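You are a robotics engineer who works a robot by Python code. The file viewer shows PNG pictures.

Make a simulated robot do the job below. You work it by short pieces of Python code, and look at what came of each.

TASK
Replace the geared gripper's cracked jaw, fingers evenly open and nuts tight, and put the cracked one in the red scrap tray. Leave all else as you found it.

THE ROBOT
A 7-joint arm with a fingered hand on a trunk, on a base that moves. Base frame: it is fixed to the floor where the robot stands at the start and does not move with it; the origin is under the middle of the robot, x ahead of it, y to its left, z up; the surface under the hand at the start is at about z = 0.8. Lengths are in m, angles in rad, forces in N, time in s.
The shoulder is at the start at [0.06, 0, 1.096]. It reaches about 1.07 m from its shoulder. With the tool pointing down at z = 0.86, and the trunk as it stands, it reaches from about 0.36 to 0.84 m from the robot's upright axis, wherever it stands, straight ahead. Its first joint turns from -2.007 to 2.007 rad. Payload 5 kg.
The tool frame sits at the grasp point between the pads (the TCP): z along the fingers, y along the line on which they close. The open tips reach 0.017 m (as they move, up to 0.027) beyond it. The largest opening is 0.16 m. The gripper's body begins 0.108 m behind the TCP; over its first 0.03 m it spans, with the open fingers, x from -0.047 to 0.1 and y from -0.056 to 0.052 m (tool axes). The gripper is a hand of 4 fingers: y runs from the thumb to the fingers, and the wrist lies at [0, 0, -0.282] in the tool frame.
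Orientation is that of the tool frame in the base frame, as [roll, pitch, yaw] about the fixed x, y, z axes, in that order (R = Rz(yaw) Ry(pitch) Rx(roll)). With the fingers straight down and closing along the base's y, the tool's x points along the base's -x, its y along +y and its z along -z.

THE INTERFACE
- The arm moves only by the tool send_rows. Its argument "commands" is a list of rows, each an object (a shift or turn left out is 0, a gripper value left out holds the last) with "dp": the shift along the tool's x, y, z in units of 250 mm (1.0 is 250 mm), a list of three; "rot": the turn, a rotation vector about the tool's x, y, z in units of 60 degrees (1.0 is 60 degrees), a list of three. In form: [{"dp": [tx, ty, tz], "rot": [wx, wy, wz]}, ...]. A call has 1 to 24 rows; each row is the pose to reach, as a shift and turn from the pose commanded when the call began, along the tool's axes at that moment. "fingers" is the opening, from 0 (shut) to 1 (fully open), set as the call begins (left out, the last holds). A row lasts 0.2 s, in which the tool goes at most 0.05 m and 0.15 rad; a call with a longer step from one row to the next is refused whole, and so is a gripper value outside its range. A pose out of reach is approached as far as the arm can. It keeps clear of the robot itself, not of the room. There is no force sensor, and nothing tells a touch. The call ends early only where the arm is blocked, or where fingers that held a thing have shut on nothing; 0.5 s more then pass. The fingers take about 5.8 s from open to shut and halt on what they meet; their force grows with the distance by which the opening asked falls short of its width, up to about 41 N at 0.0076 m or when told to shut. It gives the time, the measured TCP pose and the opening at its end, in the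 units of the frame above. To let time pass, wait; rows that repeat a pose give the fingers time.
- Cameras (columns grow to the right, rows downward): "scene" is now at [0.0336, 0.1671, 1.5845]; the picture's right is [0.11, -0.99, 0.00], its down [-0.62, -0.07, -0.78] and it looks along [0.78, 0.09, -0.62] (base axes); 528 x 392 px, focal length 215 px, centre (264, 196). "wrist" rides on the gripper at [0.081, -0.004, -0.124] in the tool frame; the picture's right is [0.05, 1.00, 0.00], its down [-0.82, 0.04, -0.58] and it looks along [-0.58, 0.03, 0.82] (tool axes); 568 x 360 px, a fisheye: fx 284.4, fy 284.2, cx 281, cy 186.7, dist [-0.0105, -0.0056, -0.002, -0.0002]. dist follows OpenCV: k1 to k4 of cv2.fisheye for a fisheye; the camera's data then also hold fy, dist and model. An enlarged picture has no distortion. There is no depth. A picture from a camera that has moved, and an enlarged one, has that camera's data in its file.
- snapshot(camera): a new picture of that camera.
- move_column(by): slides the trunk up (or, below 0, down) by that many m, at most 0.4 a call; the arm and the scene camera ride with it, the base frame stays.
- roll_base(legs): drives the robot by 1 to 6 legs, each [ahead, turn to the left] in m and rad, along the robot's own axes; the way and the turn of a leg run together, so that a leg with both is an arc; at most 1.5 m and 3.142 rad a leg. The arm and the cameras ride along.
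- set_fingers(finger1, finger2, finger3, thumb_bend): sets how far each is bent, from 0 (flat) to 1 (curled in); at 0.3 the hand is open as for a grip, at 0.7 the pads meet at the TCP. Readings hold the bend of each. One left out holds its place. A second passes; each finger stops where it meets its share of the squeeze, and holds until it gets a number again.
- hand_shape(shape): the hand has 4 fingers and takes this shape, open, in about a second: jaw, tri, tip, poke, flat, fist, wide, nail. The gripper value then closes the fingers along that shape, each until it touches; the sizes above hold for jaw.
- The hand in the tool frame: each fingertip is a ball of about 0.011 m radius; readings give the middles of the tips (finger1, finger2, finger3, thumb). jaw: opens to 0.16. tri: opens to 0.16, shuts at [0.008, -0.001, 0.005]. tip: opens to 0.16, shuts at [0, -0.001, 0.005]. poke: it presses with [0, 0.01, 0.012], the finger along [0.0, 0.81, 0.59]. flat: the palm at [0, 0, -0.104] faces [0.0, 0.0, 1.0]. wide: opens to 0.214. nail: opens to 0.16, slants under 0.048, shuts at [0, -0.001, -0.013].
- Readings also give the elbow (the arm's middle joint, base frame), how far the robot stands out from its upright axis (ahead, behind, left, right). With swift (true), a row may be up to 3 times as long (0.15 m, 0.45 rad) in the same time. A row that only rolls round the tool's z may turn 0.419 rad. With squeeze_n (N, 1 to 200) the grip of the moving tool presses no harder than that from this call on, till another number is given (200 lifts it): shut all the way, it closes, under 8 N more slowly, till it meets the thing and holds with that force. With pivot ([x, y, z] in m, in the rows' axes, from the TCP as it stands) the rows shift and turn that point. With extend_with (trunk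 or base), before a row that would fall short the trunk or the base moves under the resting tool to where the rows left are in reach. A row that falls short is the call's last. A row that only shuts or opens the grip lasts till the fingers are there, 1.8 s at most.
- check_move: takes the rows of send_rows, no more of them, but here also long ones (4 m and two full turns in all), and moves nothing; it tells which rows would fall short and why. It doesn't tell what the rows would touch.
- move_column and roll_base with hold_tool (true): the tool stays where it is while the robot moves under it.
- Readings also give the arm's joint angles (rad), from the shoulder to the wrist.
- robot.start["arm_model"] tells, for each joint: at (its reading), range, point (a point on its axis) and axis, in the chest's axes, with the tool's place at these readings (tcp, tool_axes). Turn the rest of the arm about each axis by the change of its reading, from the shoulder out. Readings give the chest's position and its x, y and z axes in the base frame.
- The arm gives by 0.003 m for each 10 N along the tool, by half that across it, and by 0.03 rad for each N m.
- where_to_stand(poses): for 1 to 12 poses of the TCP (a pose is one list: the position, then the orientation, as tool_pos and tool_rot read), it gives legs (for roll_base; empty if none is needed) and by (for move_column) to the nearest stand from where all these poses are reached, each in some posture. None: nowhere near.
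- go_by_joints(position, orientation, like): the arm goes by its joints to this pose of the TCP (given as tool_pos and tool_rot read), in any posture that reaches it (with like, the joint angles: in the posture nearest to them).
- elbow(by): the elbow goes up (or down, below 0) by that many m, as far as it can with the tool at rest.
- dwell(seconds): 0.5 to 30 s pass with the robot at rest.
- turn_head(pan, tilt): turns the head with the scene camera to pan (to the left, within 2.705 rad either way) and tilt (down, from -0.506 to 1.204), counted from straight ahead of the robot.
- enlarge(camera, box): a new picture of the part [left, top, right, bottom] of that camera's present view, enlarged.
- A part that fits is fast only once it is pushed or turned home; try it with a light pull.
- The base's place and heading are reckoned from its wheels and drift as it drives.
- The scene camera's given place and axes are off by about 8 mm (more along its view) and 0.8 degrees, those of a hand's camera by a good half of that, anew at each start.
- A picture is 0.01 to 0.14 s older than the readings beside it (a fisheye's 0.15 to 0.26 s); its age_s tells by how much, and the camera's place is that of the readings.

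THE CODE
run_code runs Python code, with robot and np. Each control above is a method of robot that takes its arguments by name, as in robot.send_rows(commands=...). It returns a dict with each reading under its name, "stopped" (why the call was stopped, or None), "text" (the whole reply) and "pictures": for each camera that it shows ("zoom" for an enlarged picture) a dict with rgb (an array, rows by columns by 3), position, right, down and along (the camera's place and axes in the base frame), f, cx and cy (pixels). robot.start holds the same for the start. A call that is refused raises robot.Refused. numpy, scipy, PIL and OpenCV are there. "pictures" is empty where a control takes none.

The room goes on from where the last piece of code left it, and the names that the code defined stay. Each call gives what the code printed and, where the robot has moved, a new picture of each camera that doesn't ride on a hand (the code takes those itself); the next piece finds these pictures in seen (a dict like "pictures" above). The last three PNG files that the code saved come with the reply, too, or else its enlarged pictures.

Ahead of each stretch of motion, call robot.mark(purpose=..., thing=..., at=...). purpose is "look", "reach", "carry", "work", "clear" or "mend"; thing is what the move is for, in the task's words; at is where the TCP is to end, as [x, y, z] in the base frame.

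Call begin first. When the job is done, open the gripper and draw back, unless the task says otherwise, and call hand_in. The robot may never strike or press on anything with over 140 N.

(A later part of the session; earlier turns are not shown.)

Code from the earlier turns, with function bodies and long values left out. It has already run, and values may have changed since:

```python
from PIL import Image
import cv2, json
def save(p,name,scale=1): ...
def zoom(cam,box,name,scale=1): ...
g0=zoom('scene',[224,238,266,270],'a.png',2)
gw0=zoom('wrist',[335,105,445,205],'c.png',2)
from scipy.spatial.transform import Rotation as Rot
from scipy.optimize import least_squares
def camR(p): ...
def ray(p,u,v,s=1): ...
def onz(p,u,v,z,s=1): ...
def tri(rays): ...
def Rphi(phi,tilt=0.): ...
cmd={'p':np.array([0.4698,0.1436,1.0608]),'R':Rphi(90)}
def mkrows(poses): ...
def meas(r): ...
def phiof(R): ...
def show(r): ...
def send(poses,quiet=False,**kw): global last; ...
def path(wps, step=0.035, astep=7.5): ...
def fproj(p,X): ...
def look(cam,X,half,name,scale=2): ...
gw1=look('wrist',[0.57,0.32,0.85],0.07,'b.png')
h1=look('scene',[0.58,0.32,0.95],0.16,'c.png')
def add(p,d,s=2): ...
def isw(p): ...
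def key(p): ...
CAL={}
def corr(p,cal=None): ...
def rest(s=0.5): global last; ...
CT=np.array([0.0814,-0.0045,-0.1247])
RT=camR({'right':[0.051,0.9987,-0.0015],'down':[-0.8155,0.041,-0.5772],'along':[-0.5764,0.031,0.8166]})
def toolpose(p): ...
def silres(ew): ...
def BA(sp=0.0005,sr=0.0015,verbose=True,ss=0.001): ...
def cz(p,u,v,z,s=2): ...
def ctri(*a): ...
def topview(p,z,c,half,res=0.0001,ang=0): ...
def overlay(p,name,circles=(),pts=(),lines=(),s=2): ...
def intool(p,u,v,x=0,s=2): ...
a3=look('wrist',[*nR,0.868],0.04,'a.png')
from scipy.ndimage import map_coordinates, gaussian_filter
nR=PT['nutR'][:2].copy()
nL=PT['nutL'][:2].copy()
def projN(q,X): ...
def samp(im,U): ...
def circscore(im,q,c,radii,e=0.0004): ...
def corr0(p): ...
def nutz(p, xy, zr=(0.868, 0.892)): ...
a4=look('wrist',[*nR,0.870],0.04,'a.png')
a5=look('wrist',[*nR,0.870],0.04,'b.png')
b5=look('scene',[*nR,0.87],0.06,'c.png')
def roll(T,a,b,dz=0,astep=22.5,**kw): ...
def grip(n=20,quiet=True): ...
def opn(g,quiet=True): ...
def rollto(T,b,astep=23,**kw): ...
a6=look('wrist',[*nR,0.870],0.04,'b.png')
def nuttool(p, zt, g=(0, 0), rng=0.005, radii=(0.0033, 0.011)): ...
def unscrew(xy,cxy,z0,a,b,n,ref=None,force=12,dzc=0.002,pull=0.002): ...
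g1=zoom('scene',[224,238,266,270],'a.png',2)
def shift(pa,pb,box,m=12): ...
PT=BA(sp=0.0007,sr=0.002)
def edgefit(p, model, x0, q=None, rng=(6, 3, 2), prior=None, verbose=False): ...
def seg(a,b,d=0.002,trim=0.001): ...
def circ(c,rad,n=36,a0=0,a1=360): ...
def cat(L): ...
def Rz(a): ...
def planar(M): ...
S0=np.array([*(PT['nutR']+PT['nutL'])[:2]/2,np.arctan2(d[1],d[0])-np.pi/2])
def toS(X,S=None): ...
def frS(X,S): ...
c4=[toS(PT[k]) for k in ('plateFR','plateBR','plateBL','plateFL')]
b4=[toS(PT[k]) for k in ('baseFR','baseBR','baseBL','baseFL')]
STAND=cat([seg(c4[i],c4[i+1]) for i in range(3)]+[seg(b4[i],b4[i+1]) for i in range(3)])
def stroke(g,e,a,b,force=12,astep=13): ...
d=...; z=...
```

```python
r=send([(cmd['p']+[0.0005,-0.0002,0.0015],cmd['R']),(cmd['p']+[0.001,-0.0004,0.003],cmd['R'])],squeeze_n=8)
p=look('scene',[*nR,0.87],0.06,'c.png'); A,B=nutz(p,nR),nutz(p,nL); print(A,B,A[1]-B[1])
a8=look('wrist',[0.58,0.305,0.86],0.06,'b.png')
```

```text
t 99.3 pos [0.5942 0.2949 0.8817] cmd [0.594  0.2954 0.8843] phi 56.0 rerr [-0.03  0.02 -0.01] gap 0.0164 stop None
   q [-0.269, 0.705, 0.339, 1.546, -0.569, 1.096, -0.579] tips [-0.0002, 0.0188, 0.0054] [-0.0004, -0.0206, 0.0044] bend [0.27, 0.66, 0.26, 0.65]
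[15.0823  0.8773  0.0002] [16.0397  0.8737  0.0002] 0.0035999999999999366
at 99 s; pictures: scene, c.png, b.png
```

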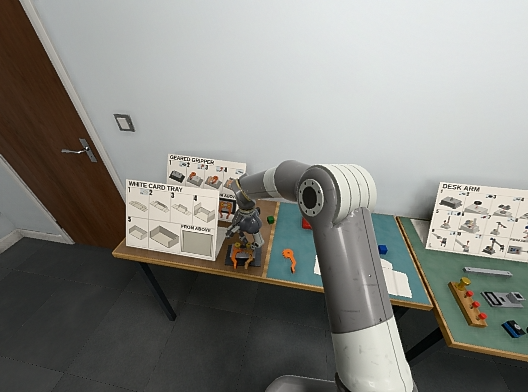

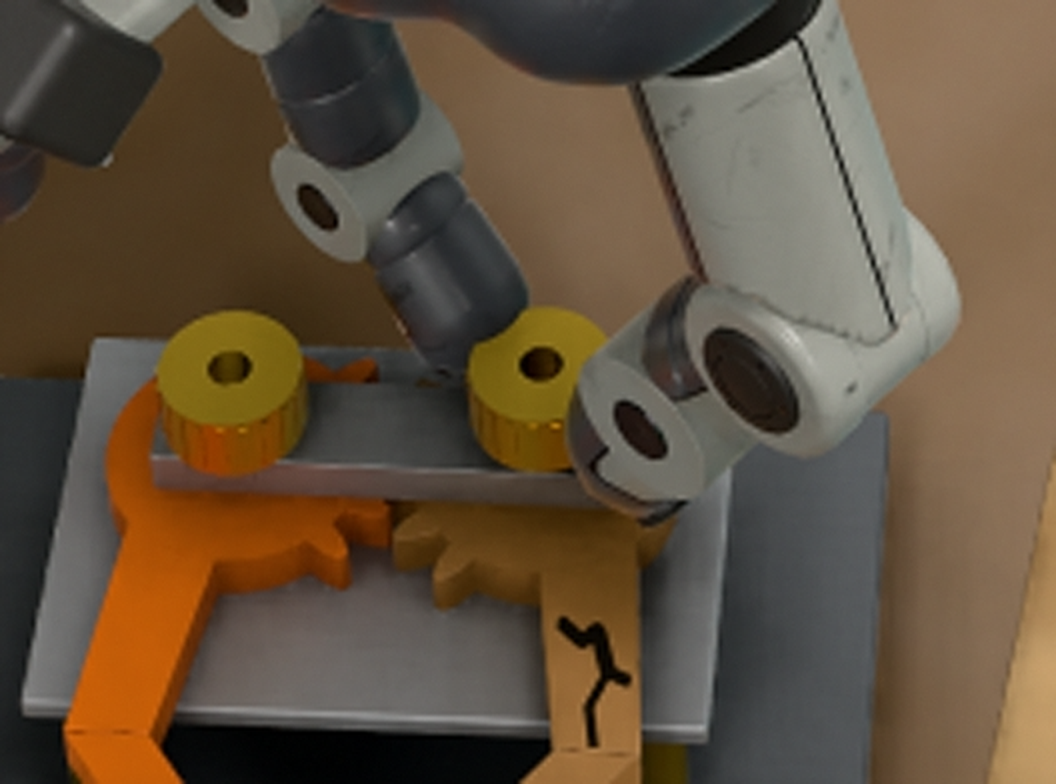

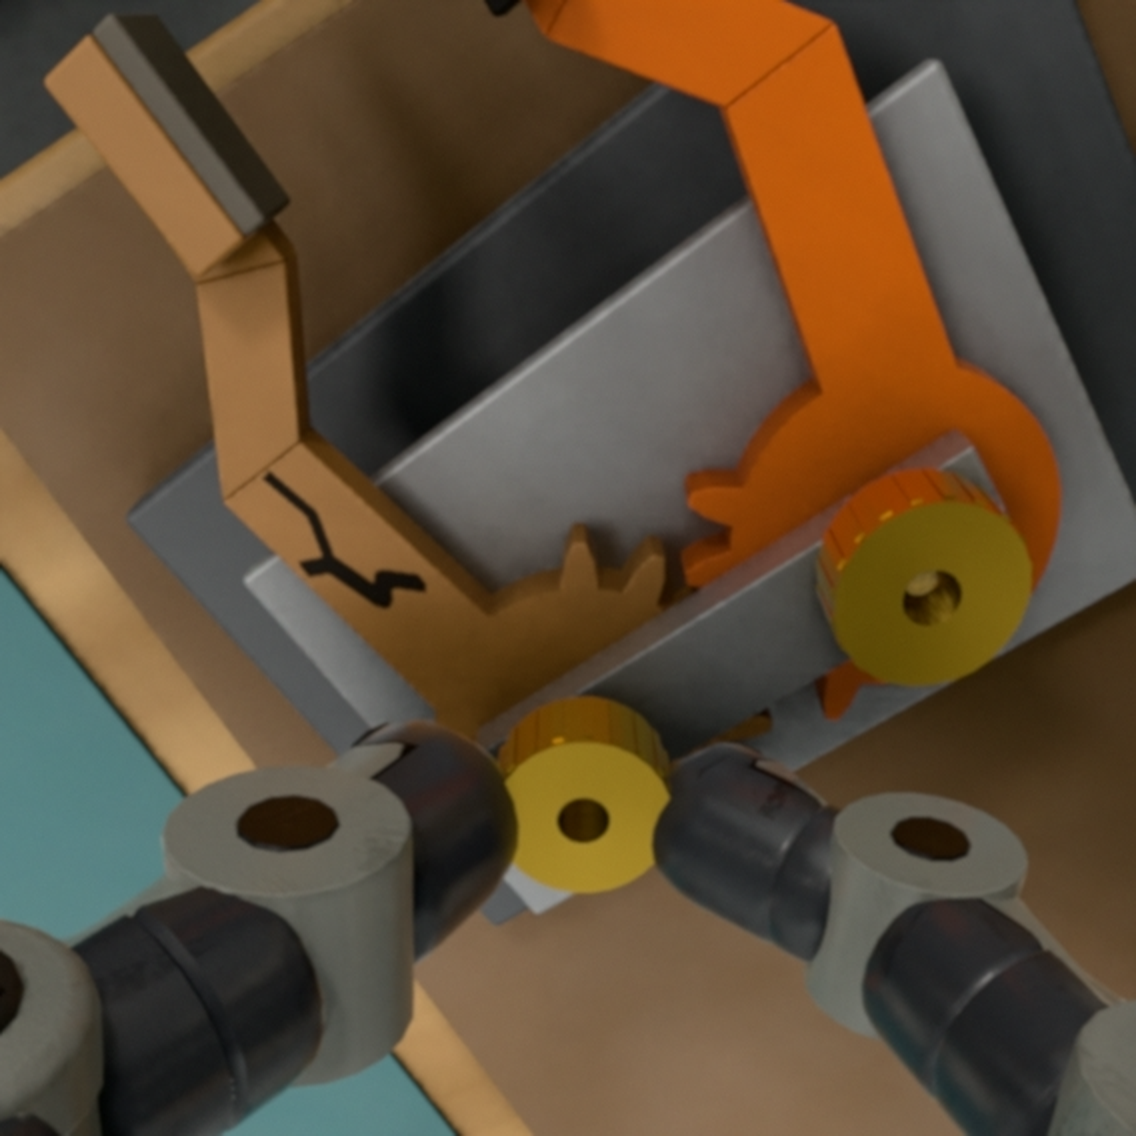

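```python
import time; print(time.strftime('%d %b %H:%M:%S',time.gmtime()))
z=0.8774; est=z
for i in range(5):
    r=stroke([0.5935,0.2968,est+0.003],[0.5935,0.2956,est+0.0048],-57,57,astep=14.5)
    p=look('scene',[*nR,0.87],0.06,'c.png'); A,B=nutz(p,nR),nutz(p,nL); zn=A[1]-B[1]+0.8738; print('   ',A,B,zn)
    est+=0.00027; d=zn-est; est+=0.5*d
    if abs(d)>0.0005 or abs(B[1]-0.8738)>0.0015: break
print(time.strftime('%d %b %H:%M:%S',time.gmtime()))
```

```text
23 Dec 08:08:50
t 105.9 grip [0.5942, 0.2965, 0.8807] end [0.5917, 0.2957, 0.8829] cmd [0.5935 0.2956 0.8822] gap 0.0163
    [15.3042  0.8797 -0.0005] [15.9723  0.8736  0.0002] 0.8799
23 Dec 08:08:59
at 106 s; pictures: scene, c.png
```

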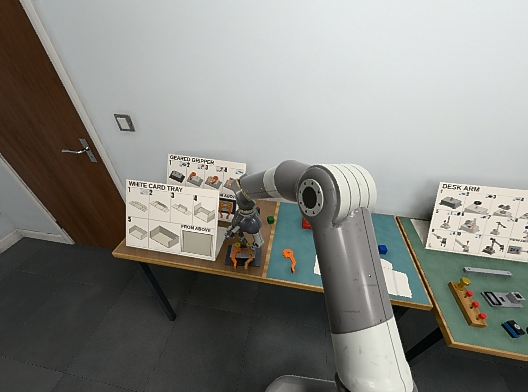

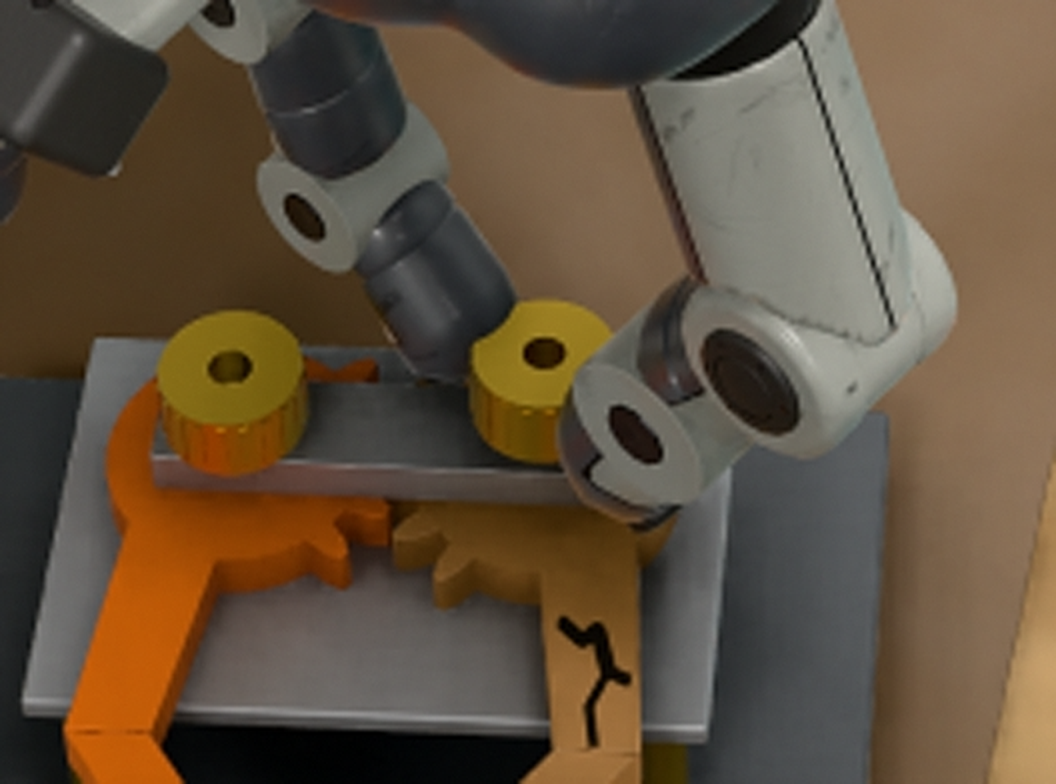

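```python
rest()
a9=look('wrist',[*nR,0.875],0.035,'b.png'); print(nuttool(a9,0.003))
```

```text
t 106.4 pos [0.5917 0.2956 0.8828] cmd [0.5935 0.2956 0.8822] phi 57.4 rerr [0.3  0.08 0.36] gap 0.0163 stop None
   q [-0.272, 0.702, 0.332, 1.548, -0.553, 1.093, -0.611] tips [-0.0002, 0.018, 0.0064] [0.0, -0.0213, 0.0037] bend [0.27, 0.66, 0.27, 0.65]
[15.2892 -0.0015 -0.0009]
at 106 s; pictures: scene, b.png
```

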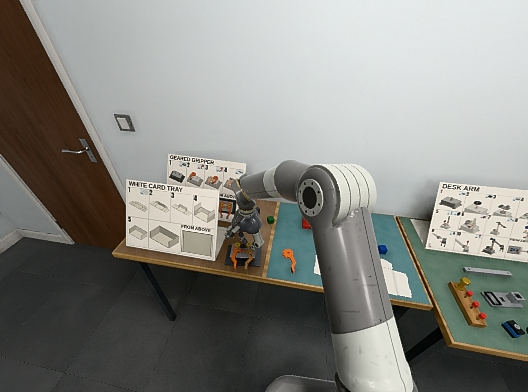

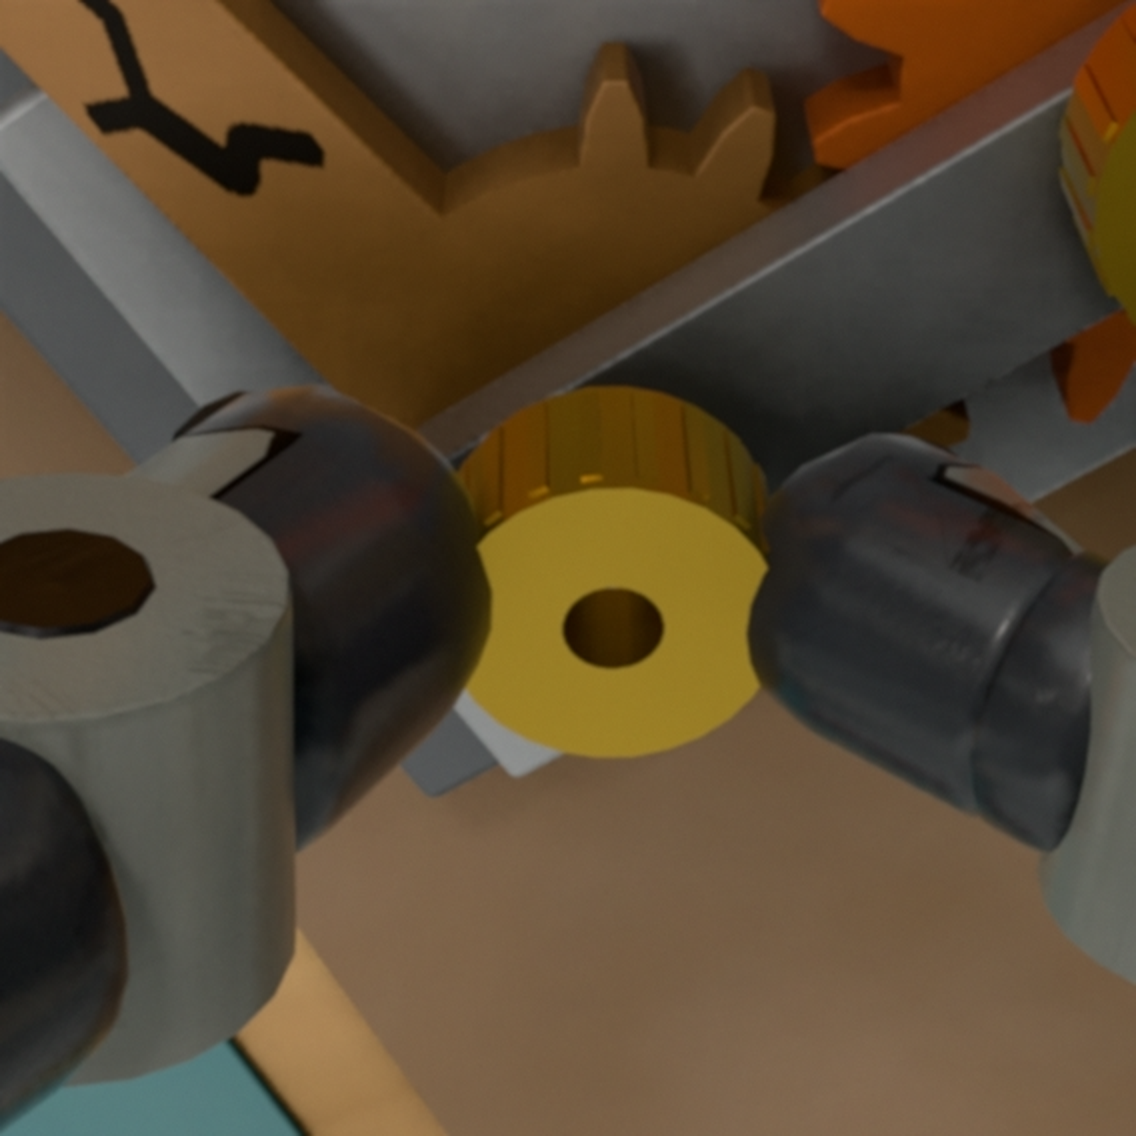

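```python
m=zoom('scene',[200,185,350,296],'c.png',2)
def gridmap(p,z,c,half,name,res=0.0005,step=0.05):
    im=topview(p,z,c,half,res).copy()
    for x in np.arange(np.ceil((c[0]-half)/step)*step,c[0]+half,step):
        i=int((c[0]+half-x)/res); cv2.line(im,(0,i),(im.shape[1],i),(255,255,0),1); cv2.putText(im,'%.2f'%x,(2,i-3),0,0.5,(255,255,0))
    for y in np.arange(np.ceil((c[1]-half)/step)*step,c[1]+half,step):
        j=int((c[1]+half-y)/res); cv2.line(im,(j,0),(j,im.shape[0]),(255,255,0),1); cv2.putText(im,'%.2f'%y,(j+2,14),0,0.5,(255,255,0))
    Image.fromarray(im).save(name)
gridmap(m,0.802,(0.72,0.2),0.26,'a.png')
gridmap(h1,0.802,(0.72,0.2),0.26,'b.png')
```

```text
at 106 s; pictures: c.png, a.png, b.png
```

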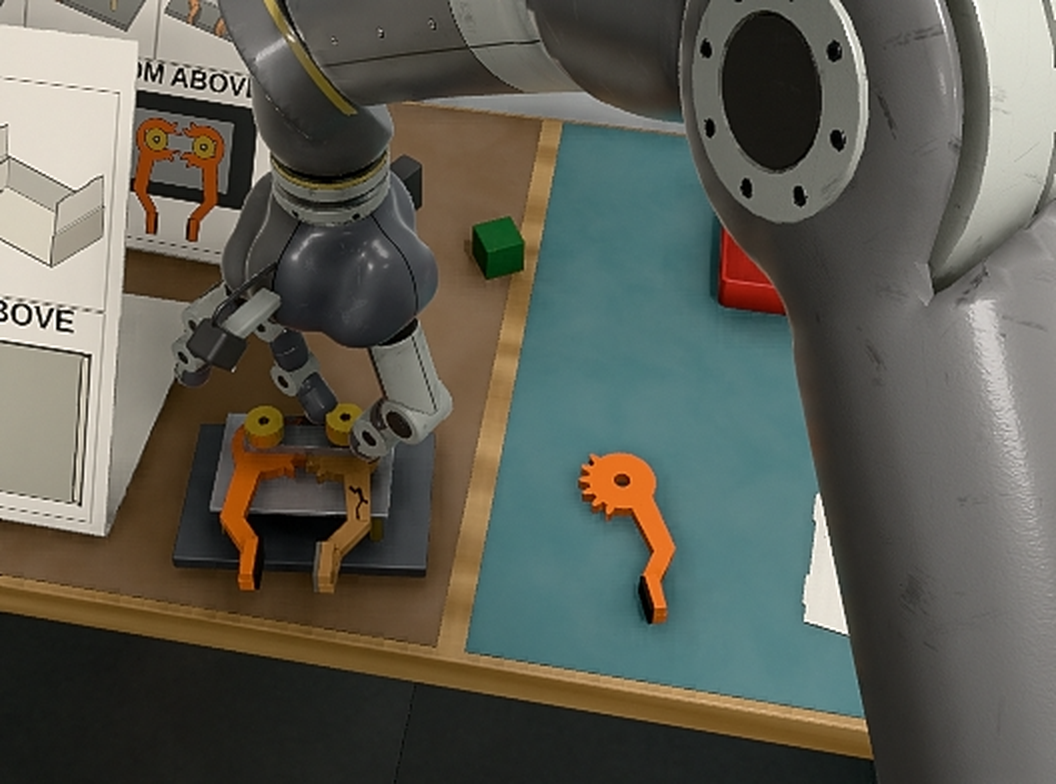

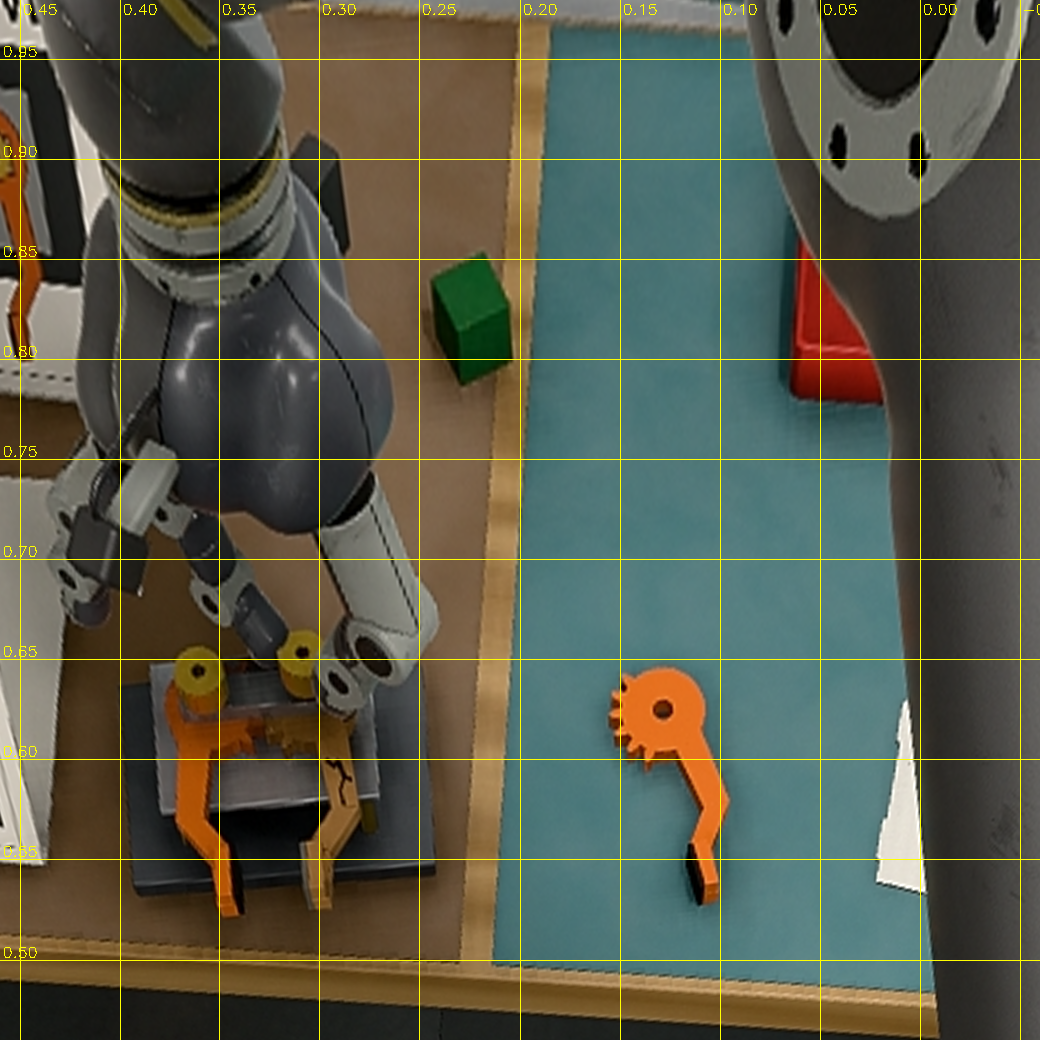

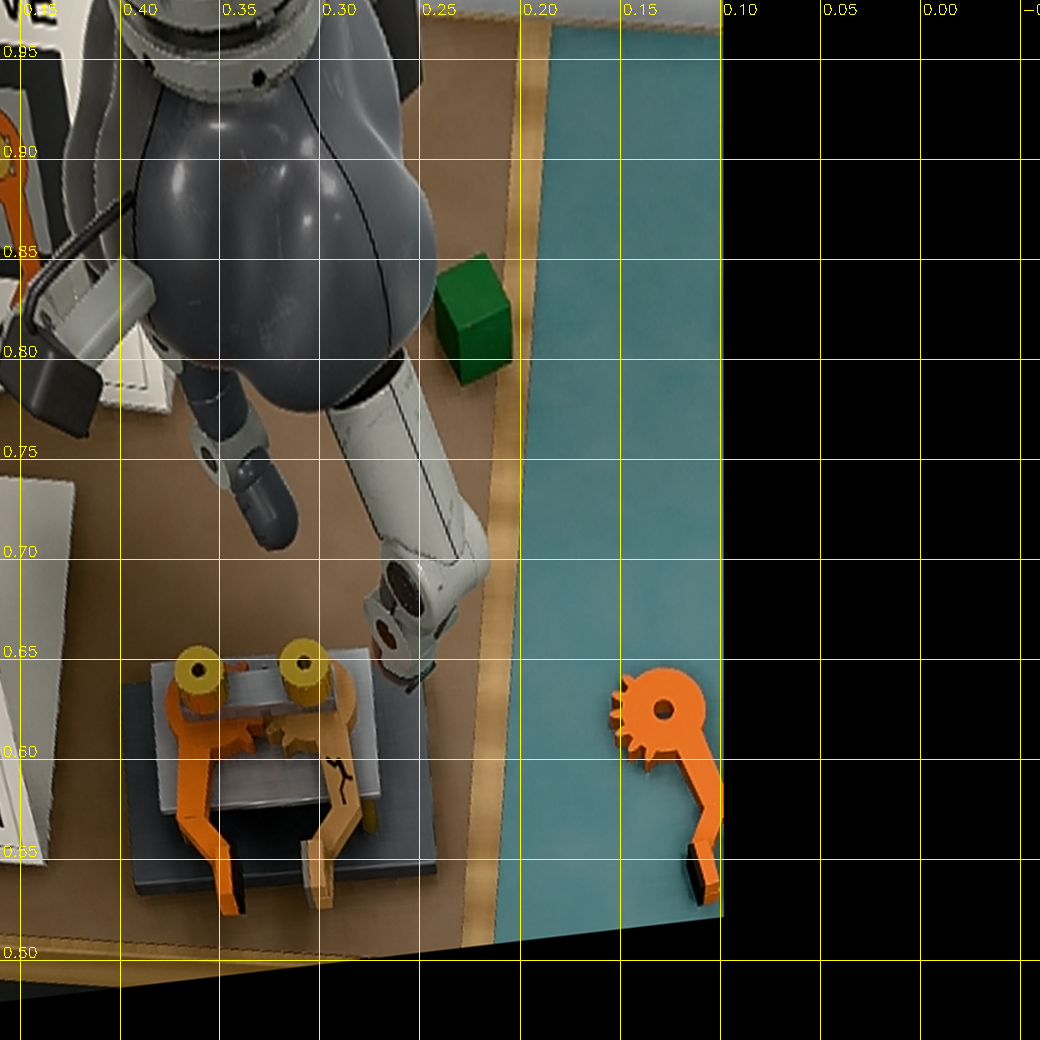

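```python
def here(): return (*cmd['p'],phiof(cmd['R']))
def smooth(wps,step=0.03,astep=7.5,rad=0.02):
    # a path through wps with rounded corners
    W=[np.array(list(w)+[0]*(5-len(w)),float) for w in wps]; pts=[W[0]]
    for a,b,c in zip(W[:-2],W[1:-1],W[2:]):
        la,lc=np.linalg.norm((a-b)[:3]),np.linalg.norm((c-b)[:3]); p0=b+(a-b)*min(0.5,rad/max(la,1e-6)); p2=b+(c-b)*min(0.5,rad/max(lc,1e-6))
        pts+=[(1-t)**2*p0+2*t*(1-t)*b+t*t*p2 for t in np.linspace(0,1,9)]
    pts=np.array(pts+[W[-1]]); d=np.diff(pts,axis=0)
    s=np.r_[0,np.cumsum(np.maximum(np.linalg.norm(d[:,:3],axis=1)/step,np.hypot(d[:,3],d[:,4])/astep)+1e-9)]
    n=int(np.ceil(s[-1]))+1; wv=np.ones(n); wv[0]=wv[-1]=0.5
    if n<2: wv=np.ones(1)
    out=[]
    for t in np.cumsum(wv)/wv.sum()*s[-1]:
        w=np.array([np.interp(t,s,pts[:,k]) for k in range(5)]); out.append((w[:3],Rphi(w[3],w[4])))
    return out
parkR=np.array([0.68,0.178])
robot.mark(purpose='carry',thing='right nut',at=[*parkR,0.821])
h=here(); up=(h[0],h[1],0.892,57)
r=send(path([h,up],0.0035)+smooth([up,(h[0],h[1],0.915,57),(*parkR,0.905,57),(*parkR,0.828,57)],0.025),squeeze_n=10)
rest()
a10=look('wrist',[*parkR,0.82],0.07,'a.png')
b10=look('scene',[*parkR,0.815],0.05,'b.png')
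g2=zoom('scene',[224,238,266,270],'c.png',2)
```

```text
t 109.5 pos [0.6792 0.1777 0.8286] cmd [0.68  0.178 0.828] phi 56.9 rerr [ 0.19  0.02 -0.09] gap 0.0163 stop None
   q [-0.093, 0.857, 0.283, 1.41, -0.553, 1.066, -0.833] tips [-0.0002, 0.018, 0.0064] [0.0, -0.0213, 0.0037] bend [0.27, 0.66, 0.27, 0.65]
t 110.0 pos [0.6792 0.1776 0.8288] cmd [0.68  0.178 0.828] phi 56.9 rerr [ 0.19  0.02 -0.09] gap 0.0163 stop None
   q [-0.093, 0.855, 0.283, 1.412, -0.553, 1.065, -0.833] tips [-0.0002, 0.018, 0.0064] [0.0, -0.0213, 0.0037] bend [0.27, 0.66, 0.27, 0.65]
at 110 s; pictures: scene, a.png, b.png, c.png
```

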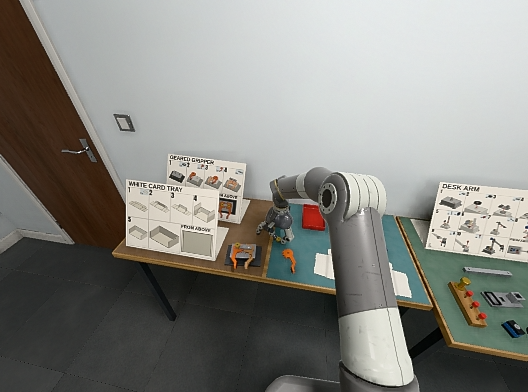

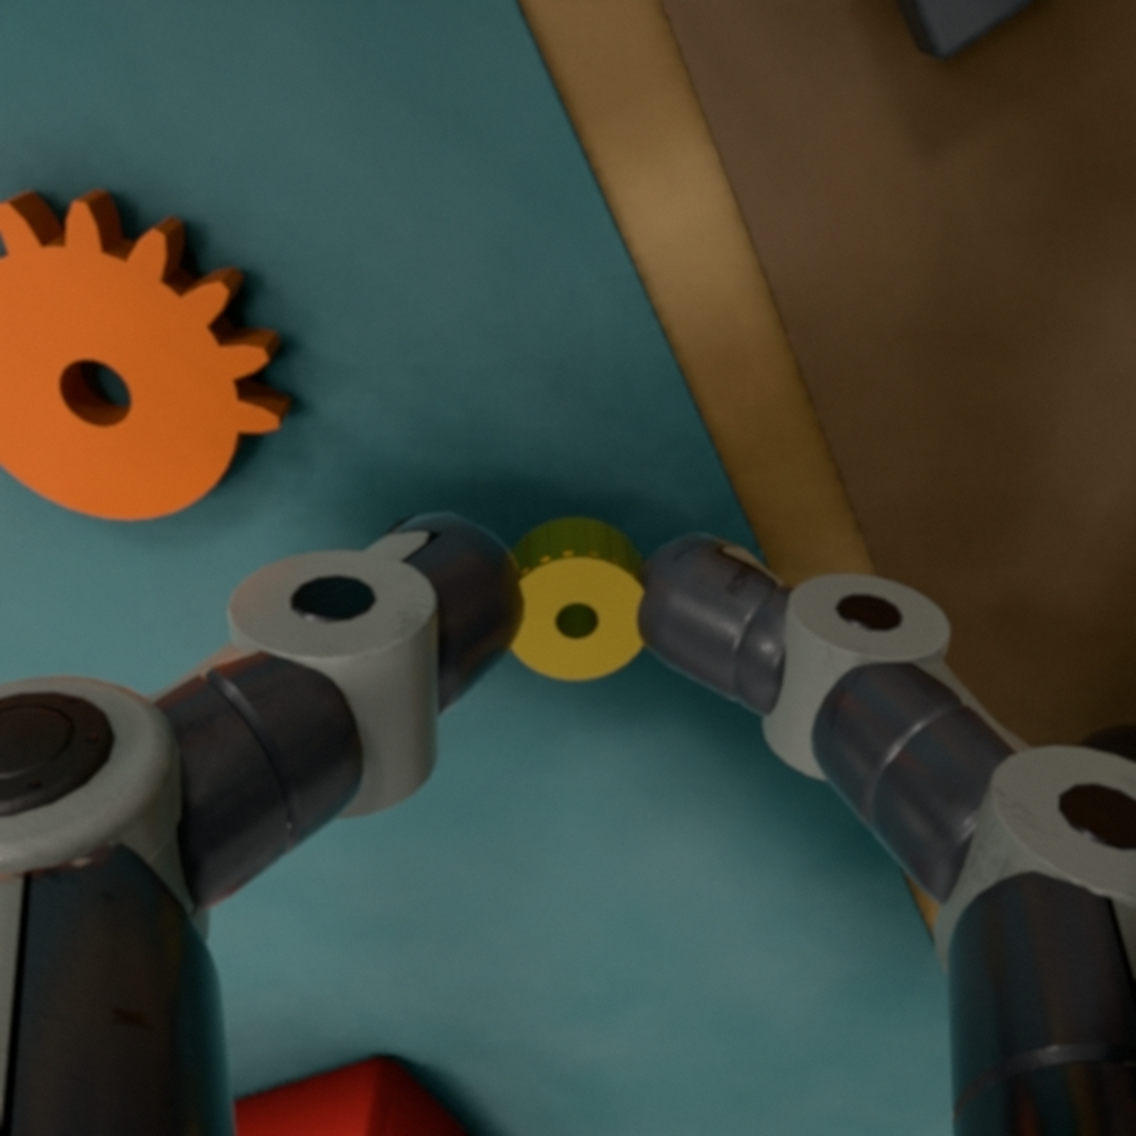

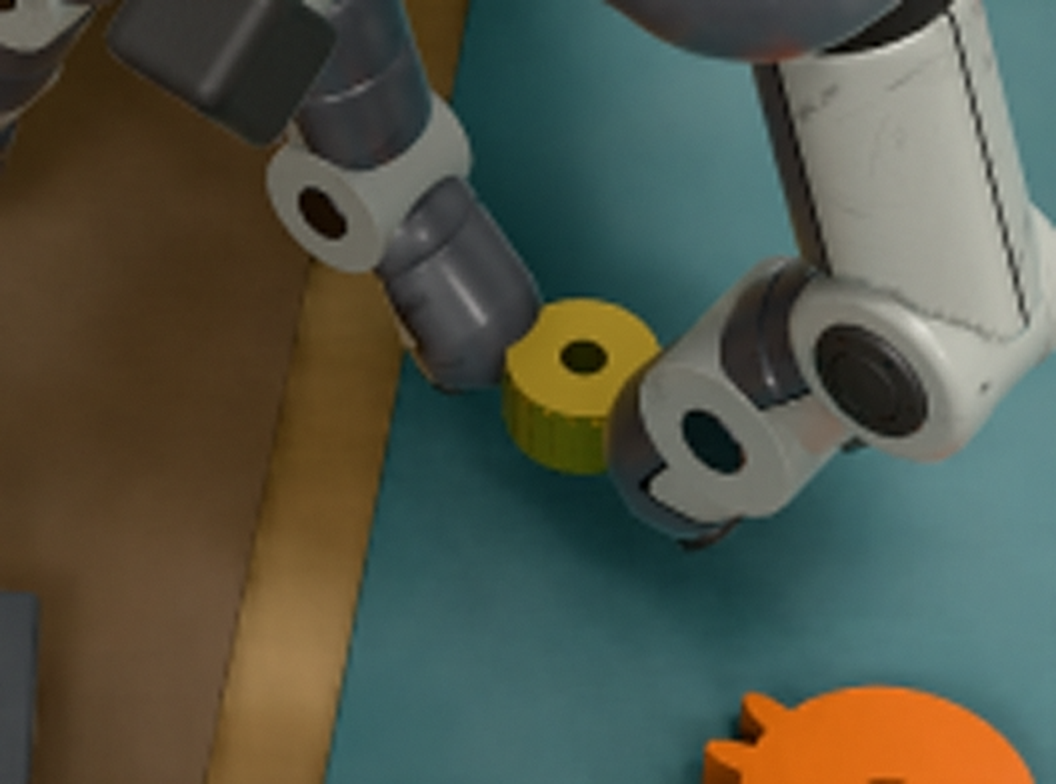

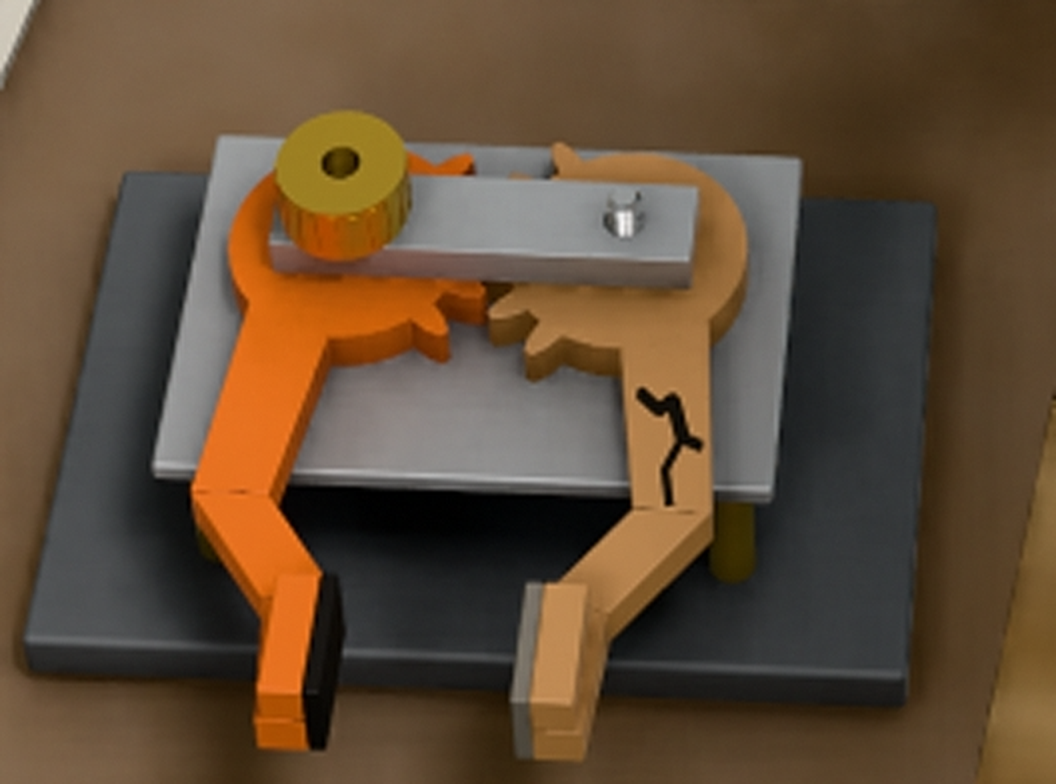

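```python
add(a10,{'hole':(95,393)})
PT=BA(sp=0.0007,sr=0.002,verbose=False); print(PT['hole'])
print(edgefit(g2,planar(STAND),S0),S0)
ZT=PT['hole'][2]-0.008
zt=max(0.8185,ZT+0.018)
r=send(path([here(),(*parkR,zt,57)],0.004))
robot.mark(purpose='clear',thing='right nut',at=[*parkR,0.86])
opn(0.032,False)
b11=look('scene',[*parkR,0.815],0.05,'b.png')
```

```text
wrist [-3.2  0.3 -4.1  3.4 -5.6 -4.9] +- [0.6 0.6 0.7 2.7 2.8 3.4] 
scene [-5.5 -4.  -4.  -2.4  0.7 -5.4] rms 0.6663321740297478 
sil [-0.5 -0.5 -0.3 -0.5 -0.8 -0.1 -0.   0.2 -0.1 -0.2  0.   0.2  0.2 -0.1  0.   0.2  0.2 -0.2  0.4  0.2  0.4  0.1 -0.5]
[0.0336 0.1671 1.5845] [-0.06  0.04  0.08 -0.15  0.1  -0.14]
[0.0337 0.1672 1.5844] [ 0.05 -0.01 -0.03  0.05 -0.06  0.2 ]
[0.3878 0.1396 1.1852] [ 0.29  0.22 -0.22  0.43 -0.67  2.25]
[0.4901 0.3247 1.1035] [-0.05 -0.36 -0.42 -2.22 -0.91 -2.65]
[0.5279 0.3449 1.0008] [-0.06  0.14 -0.1  -0.24  0.57  0.35]
[0.5301 0.3461 1.0005] [-0.86  0.24 -0.61  0.84  1.1  -1.28]
[0.6088 0.2178 0.9523] [ 0.17 -0.25  0.16 -0.41 -0.22  0.09]
[0.6408 0.3602 0.9994] [ 0.48 -0.07  0.81  0.21 -1.16  0.21]
[0.6423 0.3612 1.0014] [-0.01  0.23 -0.59  0.32  0.61 -0.23]
[0.6425 0.3531 1.0579] [-0.08 -0.59  0.54 -0.91  0.28 -0.99]
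[0.6433 0.3529 1.0586] [-5.12  2.05  2.16 -0.27 -0.97 46.71]
nutR [0.5927 0.296  0.8739] [0.4 0.4 0.8] 0.9
nutL [0.5892 0.3438 0.8741] [0.5 0.5 0.9] 0.6
[0.6197 0.1294 0.8103]
(array([0.5903, 0.32  , 0.0678]), (176, 291)) [0.591  0.3199 0.0709]
t 110.7 pos [0.6808 0.1778 0.8211] cmd [0.68   0.178  0.8203] phi 56.9 rerr [ 0.19  0.02 -0.09] gap 0.0163 stop None
   q [-0.096, 0.867, 0.281, 1.41, -0.553, 1.054, -0.826] tips [-0.0002, 0.018, 0.0064] [0.0, -0.0213, 0.0037] bend [0.27, 0.66, 0.27, 0.65]
t 112.2 pos [0.6808 0.1778 0.8212] cmd [0.68   0.178  0.8203] phi 56.9 rerr [ 0.24 -0.02 -0.09] gap 0.0305 stop None
   q [-0.096, 0.867, 0.281, 1.41, -0.552, 1.052, -0.826] tips [0.0003, 0.0269, 0.0066] [-0.0007, -0.0286, 0.0042] bend [0.02, 0.62, 0.04, 0.62]
at 112 s; pictures: scene, b.png
```

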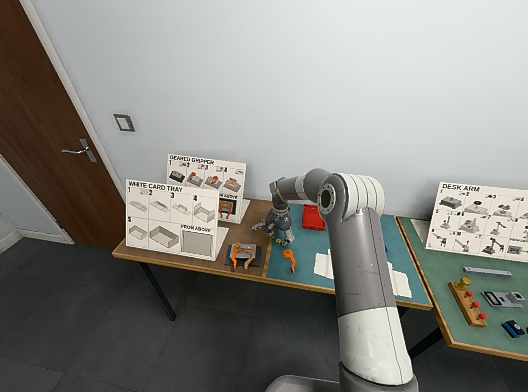

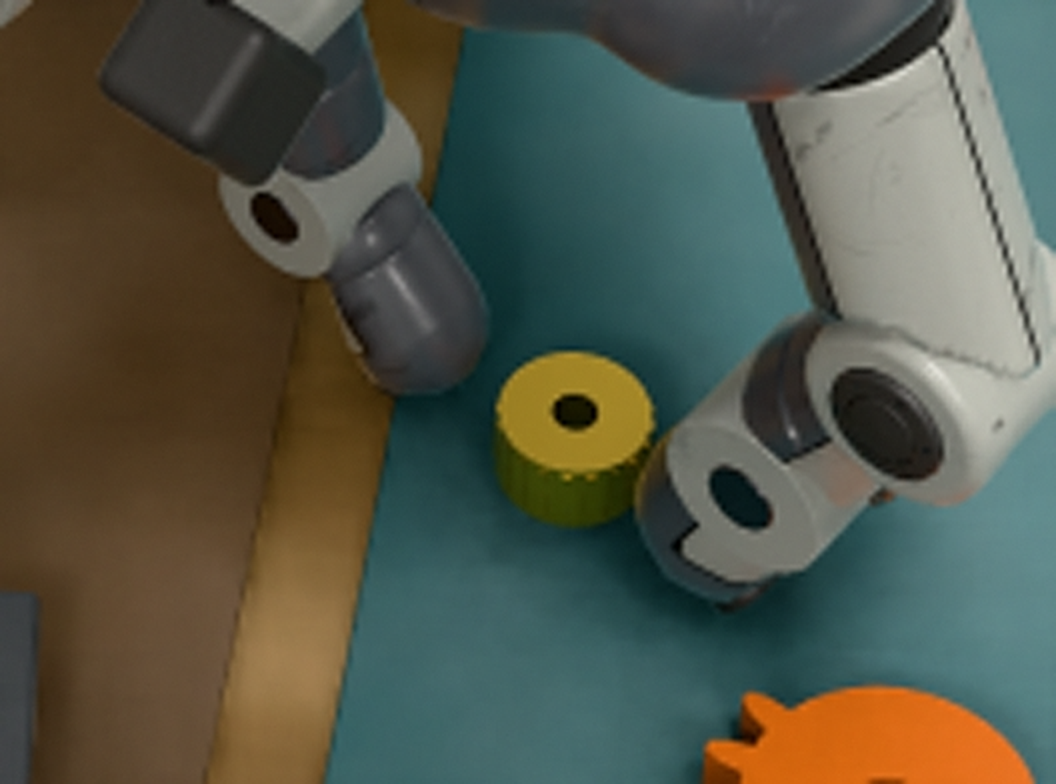

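```python
nL=np.array([0.5886,0.3440]); nR=np.array([0.5921,0.2962])
robot.mark(purpose='reach',thing='left nut',at=[*nL,0.876])
h=here(); gL=nL+[0.0006,0.0003]
r=send(smooth([h,(h[0],h[1],0.875,52),(0.635,0.25,0.925,5),(*gL,0.915,-40),(*gL,0.895,-40)],0.025,8.3),fingers=0.031/0.16)
rest()
a12=look('wrist',[0.58,0.335,0.86],0.05,'a.png'); overlay(a12,'a.png',[((*nL,0.874),0.011),((*nR,0.870),0.002)])
b12=look('scene',[0.62,0.38,0.95],0.11,'b.png')
w12=robot.snapshot(camera='wrist')['pictures']['wrist']; save(w12,'c.png',2)
```

```text
t 115.8 pos [0.5885 0.3428 0.895 ] cmd [0.5892 0.3443 0.895 ] phi -40.1 rerr [ 0.11 -0.05 -0.1 ] gap 0.0326 stop None
   q [-0.588, 0.709, -0.017, 1.456, -0.297, 1.143, 0.955] tips [-0.0007, 0.0267, 0.007] [-0.0007, -0.0286, 0.0042] bend [0.02, 0.62, 0.02, 0.62]
t 116.3 pos [0.5888 0.3426 0.895 ] cmd [0.5892 0.3443 0.895 ] phi -40.0 rerr [ 0.11 -0.05  0.02] gap 0.0326 stop None
   q [-0.586, 0.709, -0.017, 1.456, -0.297, 1.143, 0.953] tips [-0.0007, 0.0267, 0.007] [-0.0007, -0.0286, 0.0042] bend [0.02, 0.62, 0.02, 0.62]
at 116 s; pictures: scene, a.png, b.png, c.png
```

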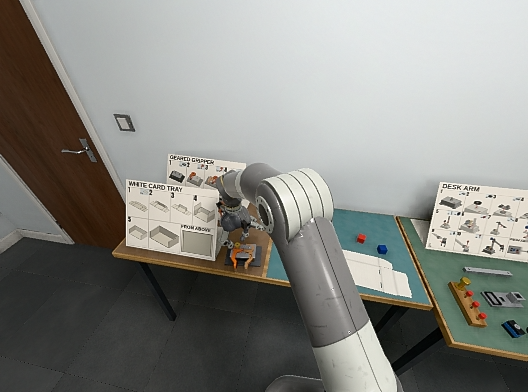

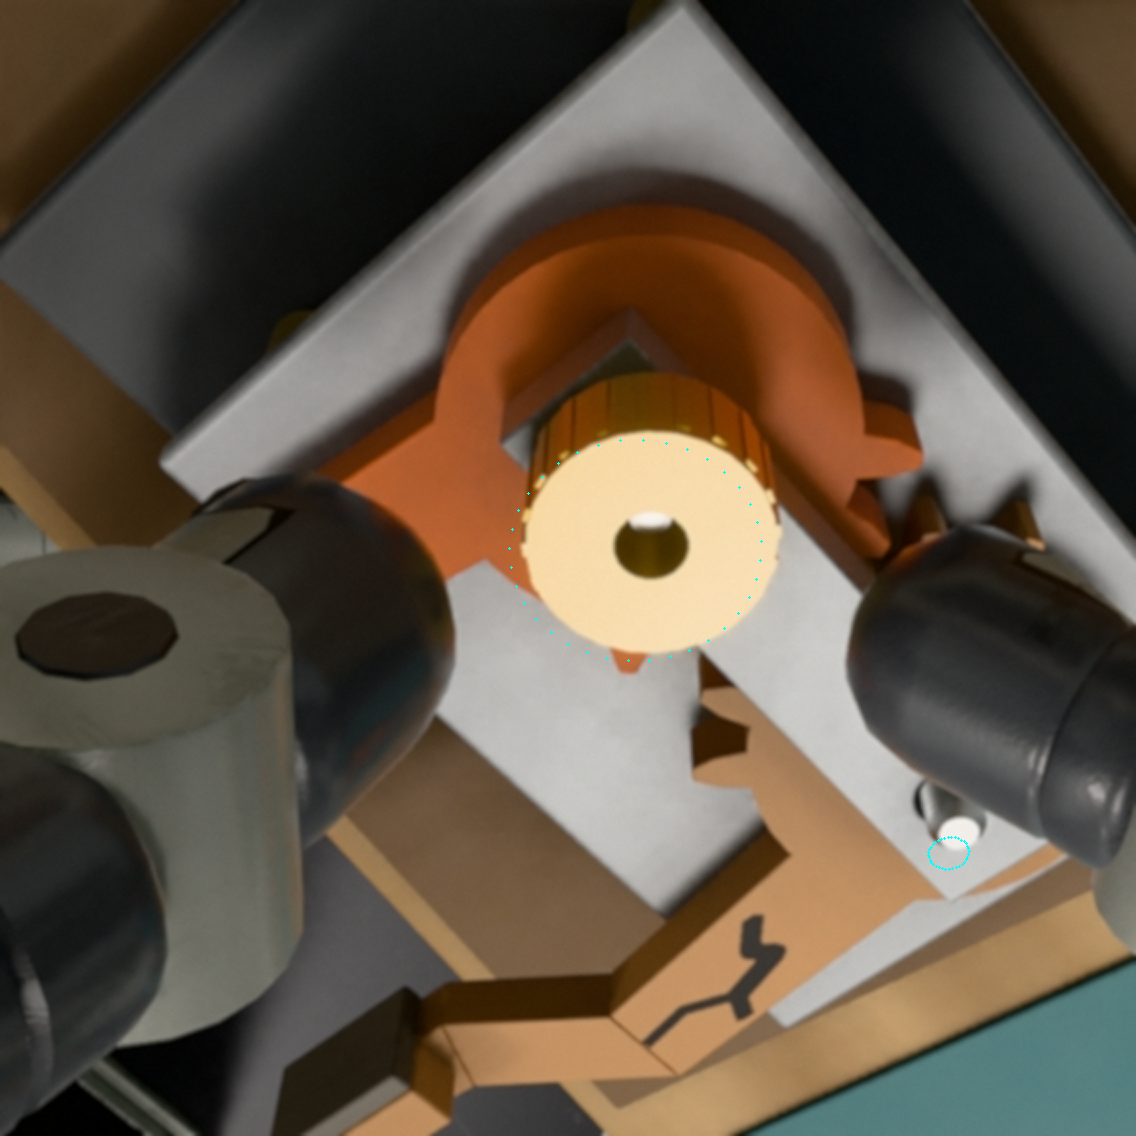

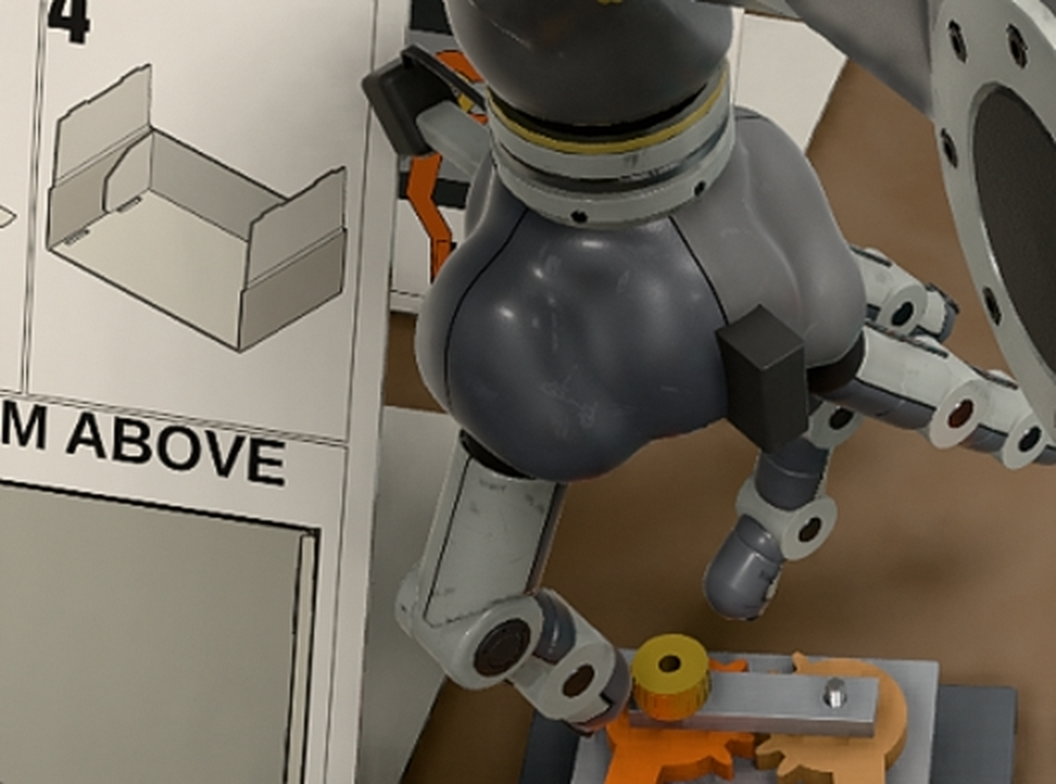

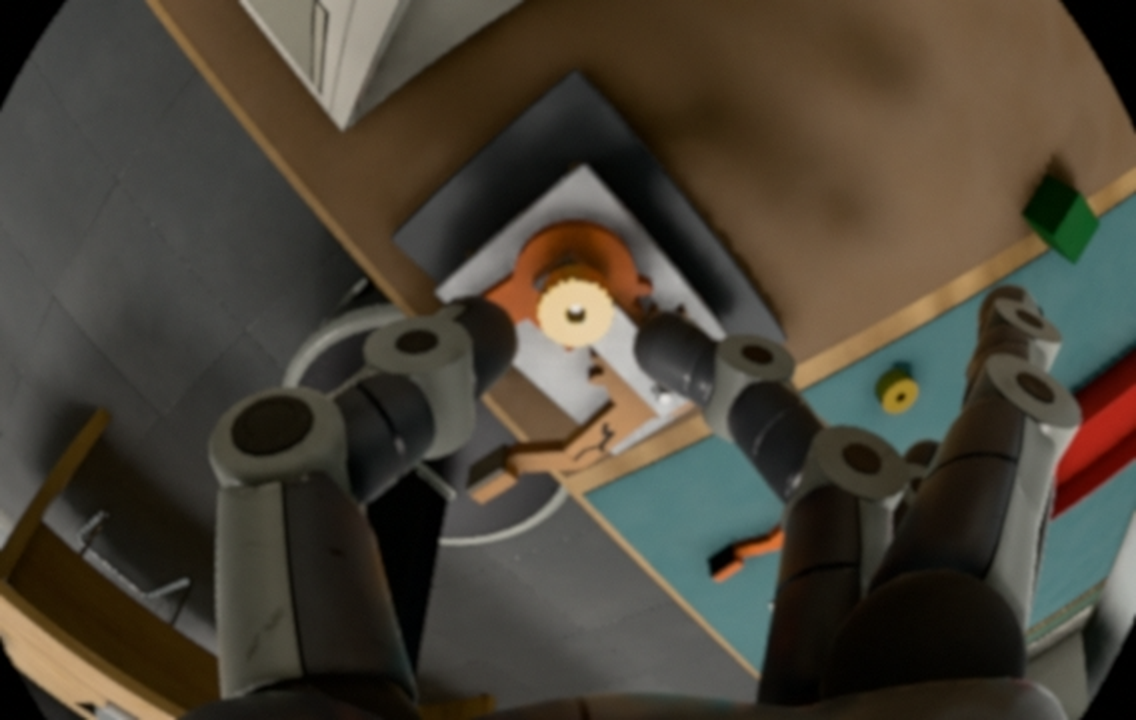

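```python
SP={k:toS(v) for k,v in PT.items()}; SP['studR']=np.array([0,-0.024,0.8698]); SP['studL']=np.array([0,0.024,0.8698])
def camtool(p):  # the picture with its camera given in the tool frame
    ew=CAL['w']; R=RT@Rot.from_rotvec(ew[3:]).as_matrix(); q=dict(p); q.update(position=CT+RT@ew[:3],right=R[:,0],down=R[:,1],along=R[:,2]); return q
def pnp(p,d,S,s=2,pts=None):
    # true tool pose (base frame, with the stand at S) from a wrist picture
    pts=pts or SP
    P0,R0=toolpose(p); q=camtool(p); X=np.array([frS(pts[k],S) for k in d]); U=np.array(list(d.values()))/s
    def res(x):
        R=Rot.from_rotvec(x[3:]).as_matrix()@R0; return np.r_[(projN(q,(X-P0-x[:3])@R)-U).ravel(),x[:3]/0.004,x[3:5]/0.003,x[5]/0.02]
    o=least_squares(res,np.zeros(6),x_scale=0.001,loss='soft_l1'); x=o.x
    print('pnp: shift',(x[:3]*1000).round(1),'turn',np.degrees(x[3:]).round(2),'res',np.abs(o.fun[:-6]).reshape(-1,2).max(1).round(1))
    return P0+x[:3],Rot.from_rotvec(x[3:]).as_matrix()@R0
S=np.array([0.5904,0.3201,0.0709])
P,R=pnp(a12,{'nutL':(651,546),'plateFL':(158,462),'plateFR':(785,1028),'crack':(737,995),'elbowRin':(611,1016),'elbowRout':(678,1075),'plateBL':(688,-2),'studR':(958,832)},S)
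print(P,toolpose(a12)[0],R.T@(frS(SP['nutL'],S)-P))
r=send(path([here(),(0.5893,0.3446,0.8762,-41)],0.007))
rest()
a13=look('wrist',[0.58,0.335,0.86],0.05,'a.png'); print(nuttool(a13,0.0022))
```

```text
pnp: shift [-1.3  0.7  1.5] turn [-0.01 -0.02  0.17] res [0.5 1.7 0.4 1.2 0.5 0.8 1.1 5.2]
[0.5885 0.3438 0.8956] [0.5898 0.3431 0.8941] [ 0.0001 -0.0001  0.0215]
t 117.3 pos [0.5893 0.3435 0.8755] cmd [0.5893 0.3446 0.8762] phi -40.8 rerr [ 0.07 -0.01  0.22] gap 0.0326 stop None
   q [-0.588, 0.737, -0.019, 1.461, -0.283, 1.105, 0.977] tips [-0.0007, 0.0267, 0.007] [-0.0007, -0.0286, 0.0042] bend [0.02, 0.62, 0.02, 0.62]
t 117.8 pos [0.5893 0.344  0.8759] cmd [0.5893 0.3446 0.8762] phi -40.8 rerr [ 0.07 -0.01  0.22] gap 0.0326 stop None
   q [-0.588, 0.737, -0.019, 1.459, -0.283, 1.105, 0.977] tips [-0.0007, 0.0267, 0.007] [-0.0007, -0.0286, 0.0042] bend [0.02, 0.62, 0.02, 0.62]
[23.8067 -0.0012 -0.0008]
at 118 s; pictures: scene, a.png
```

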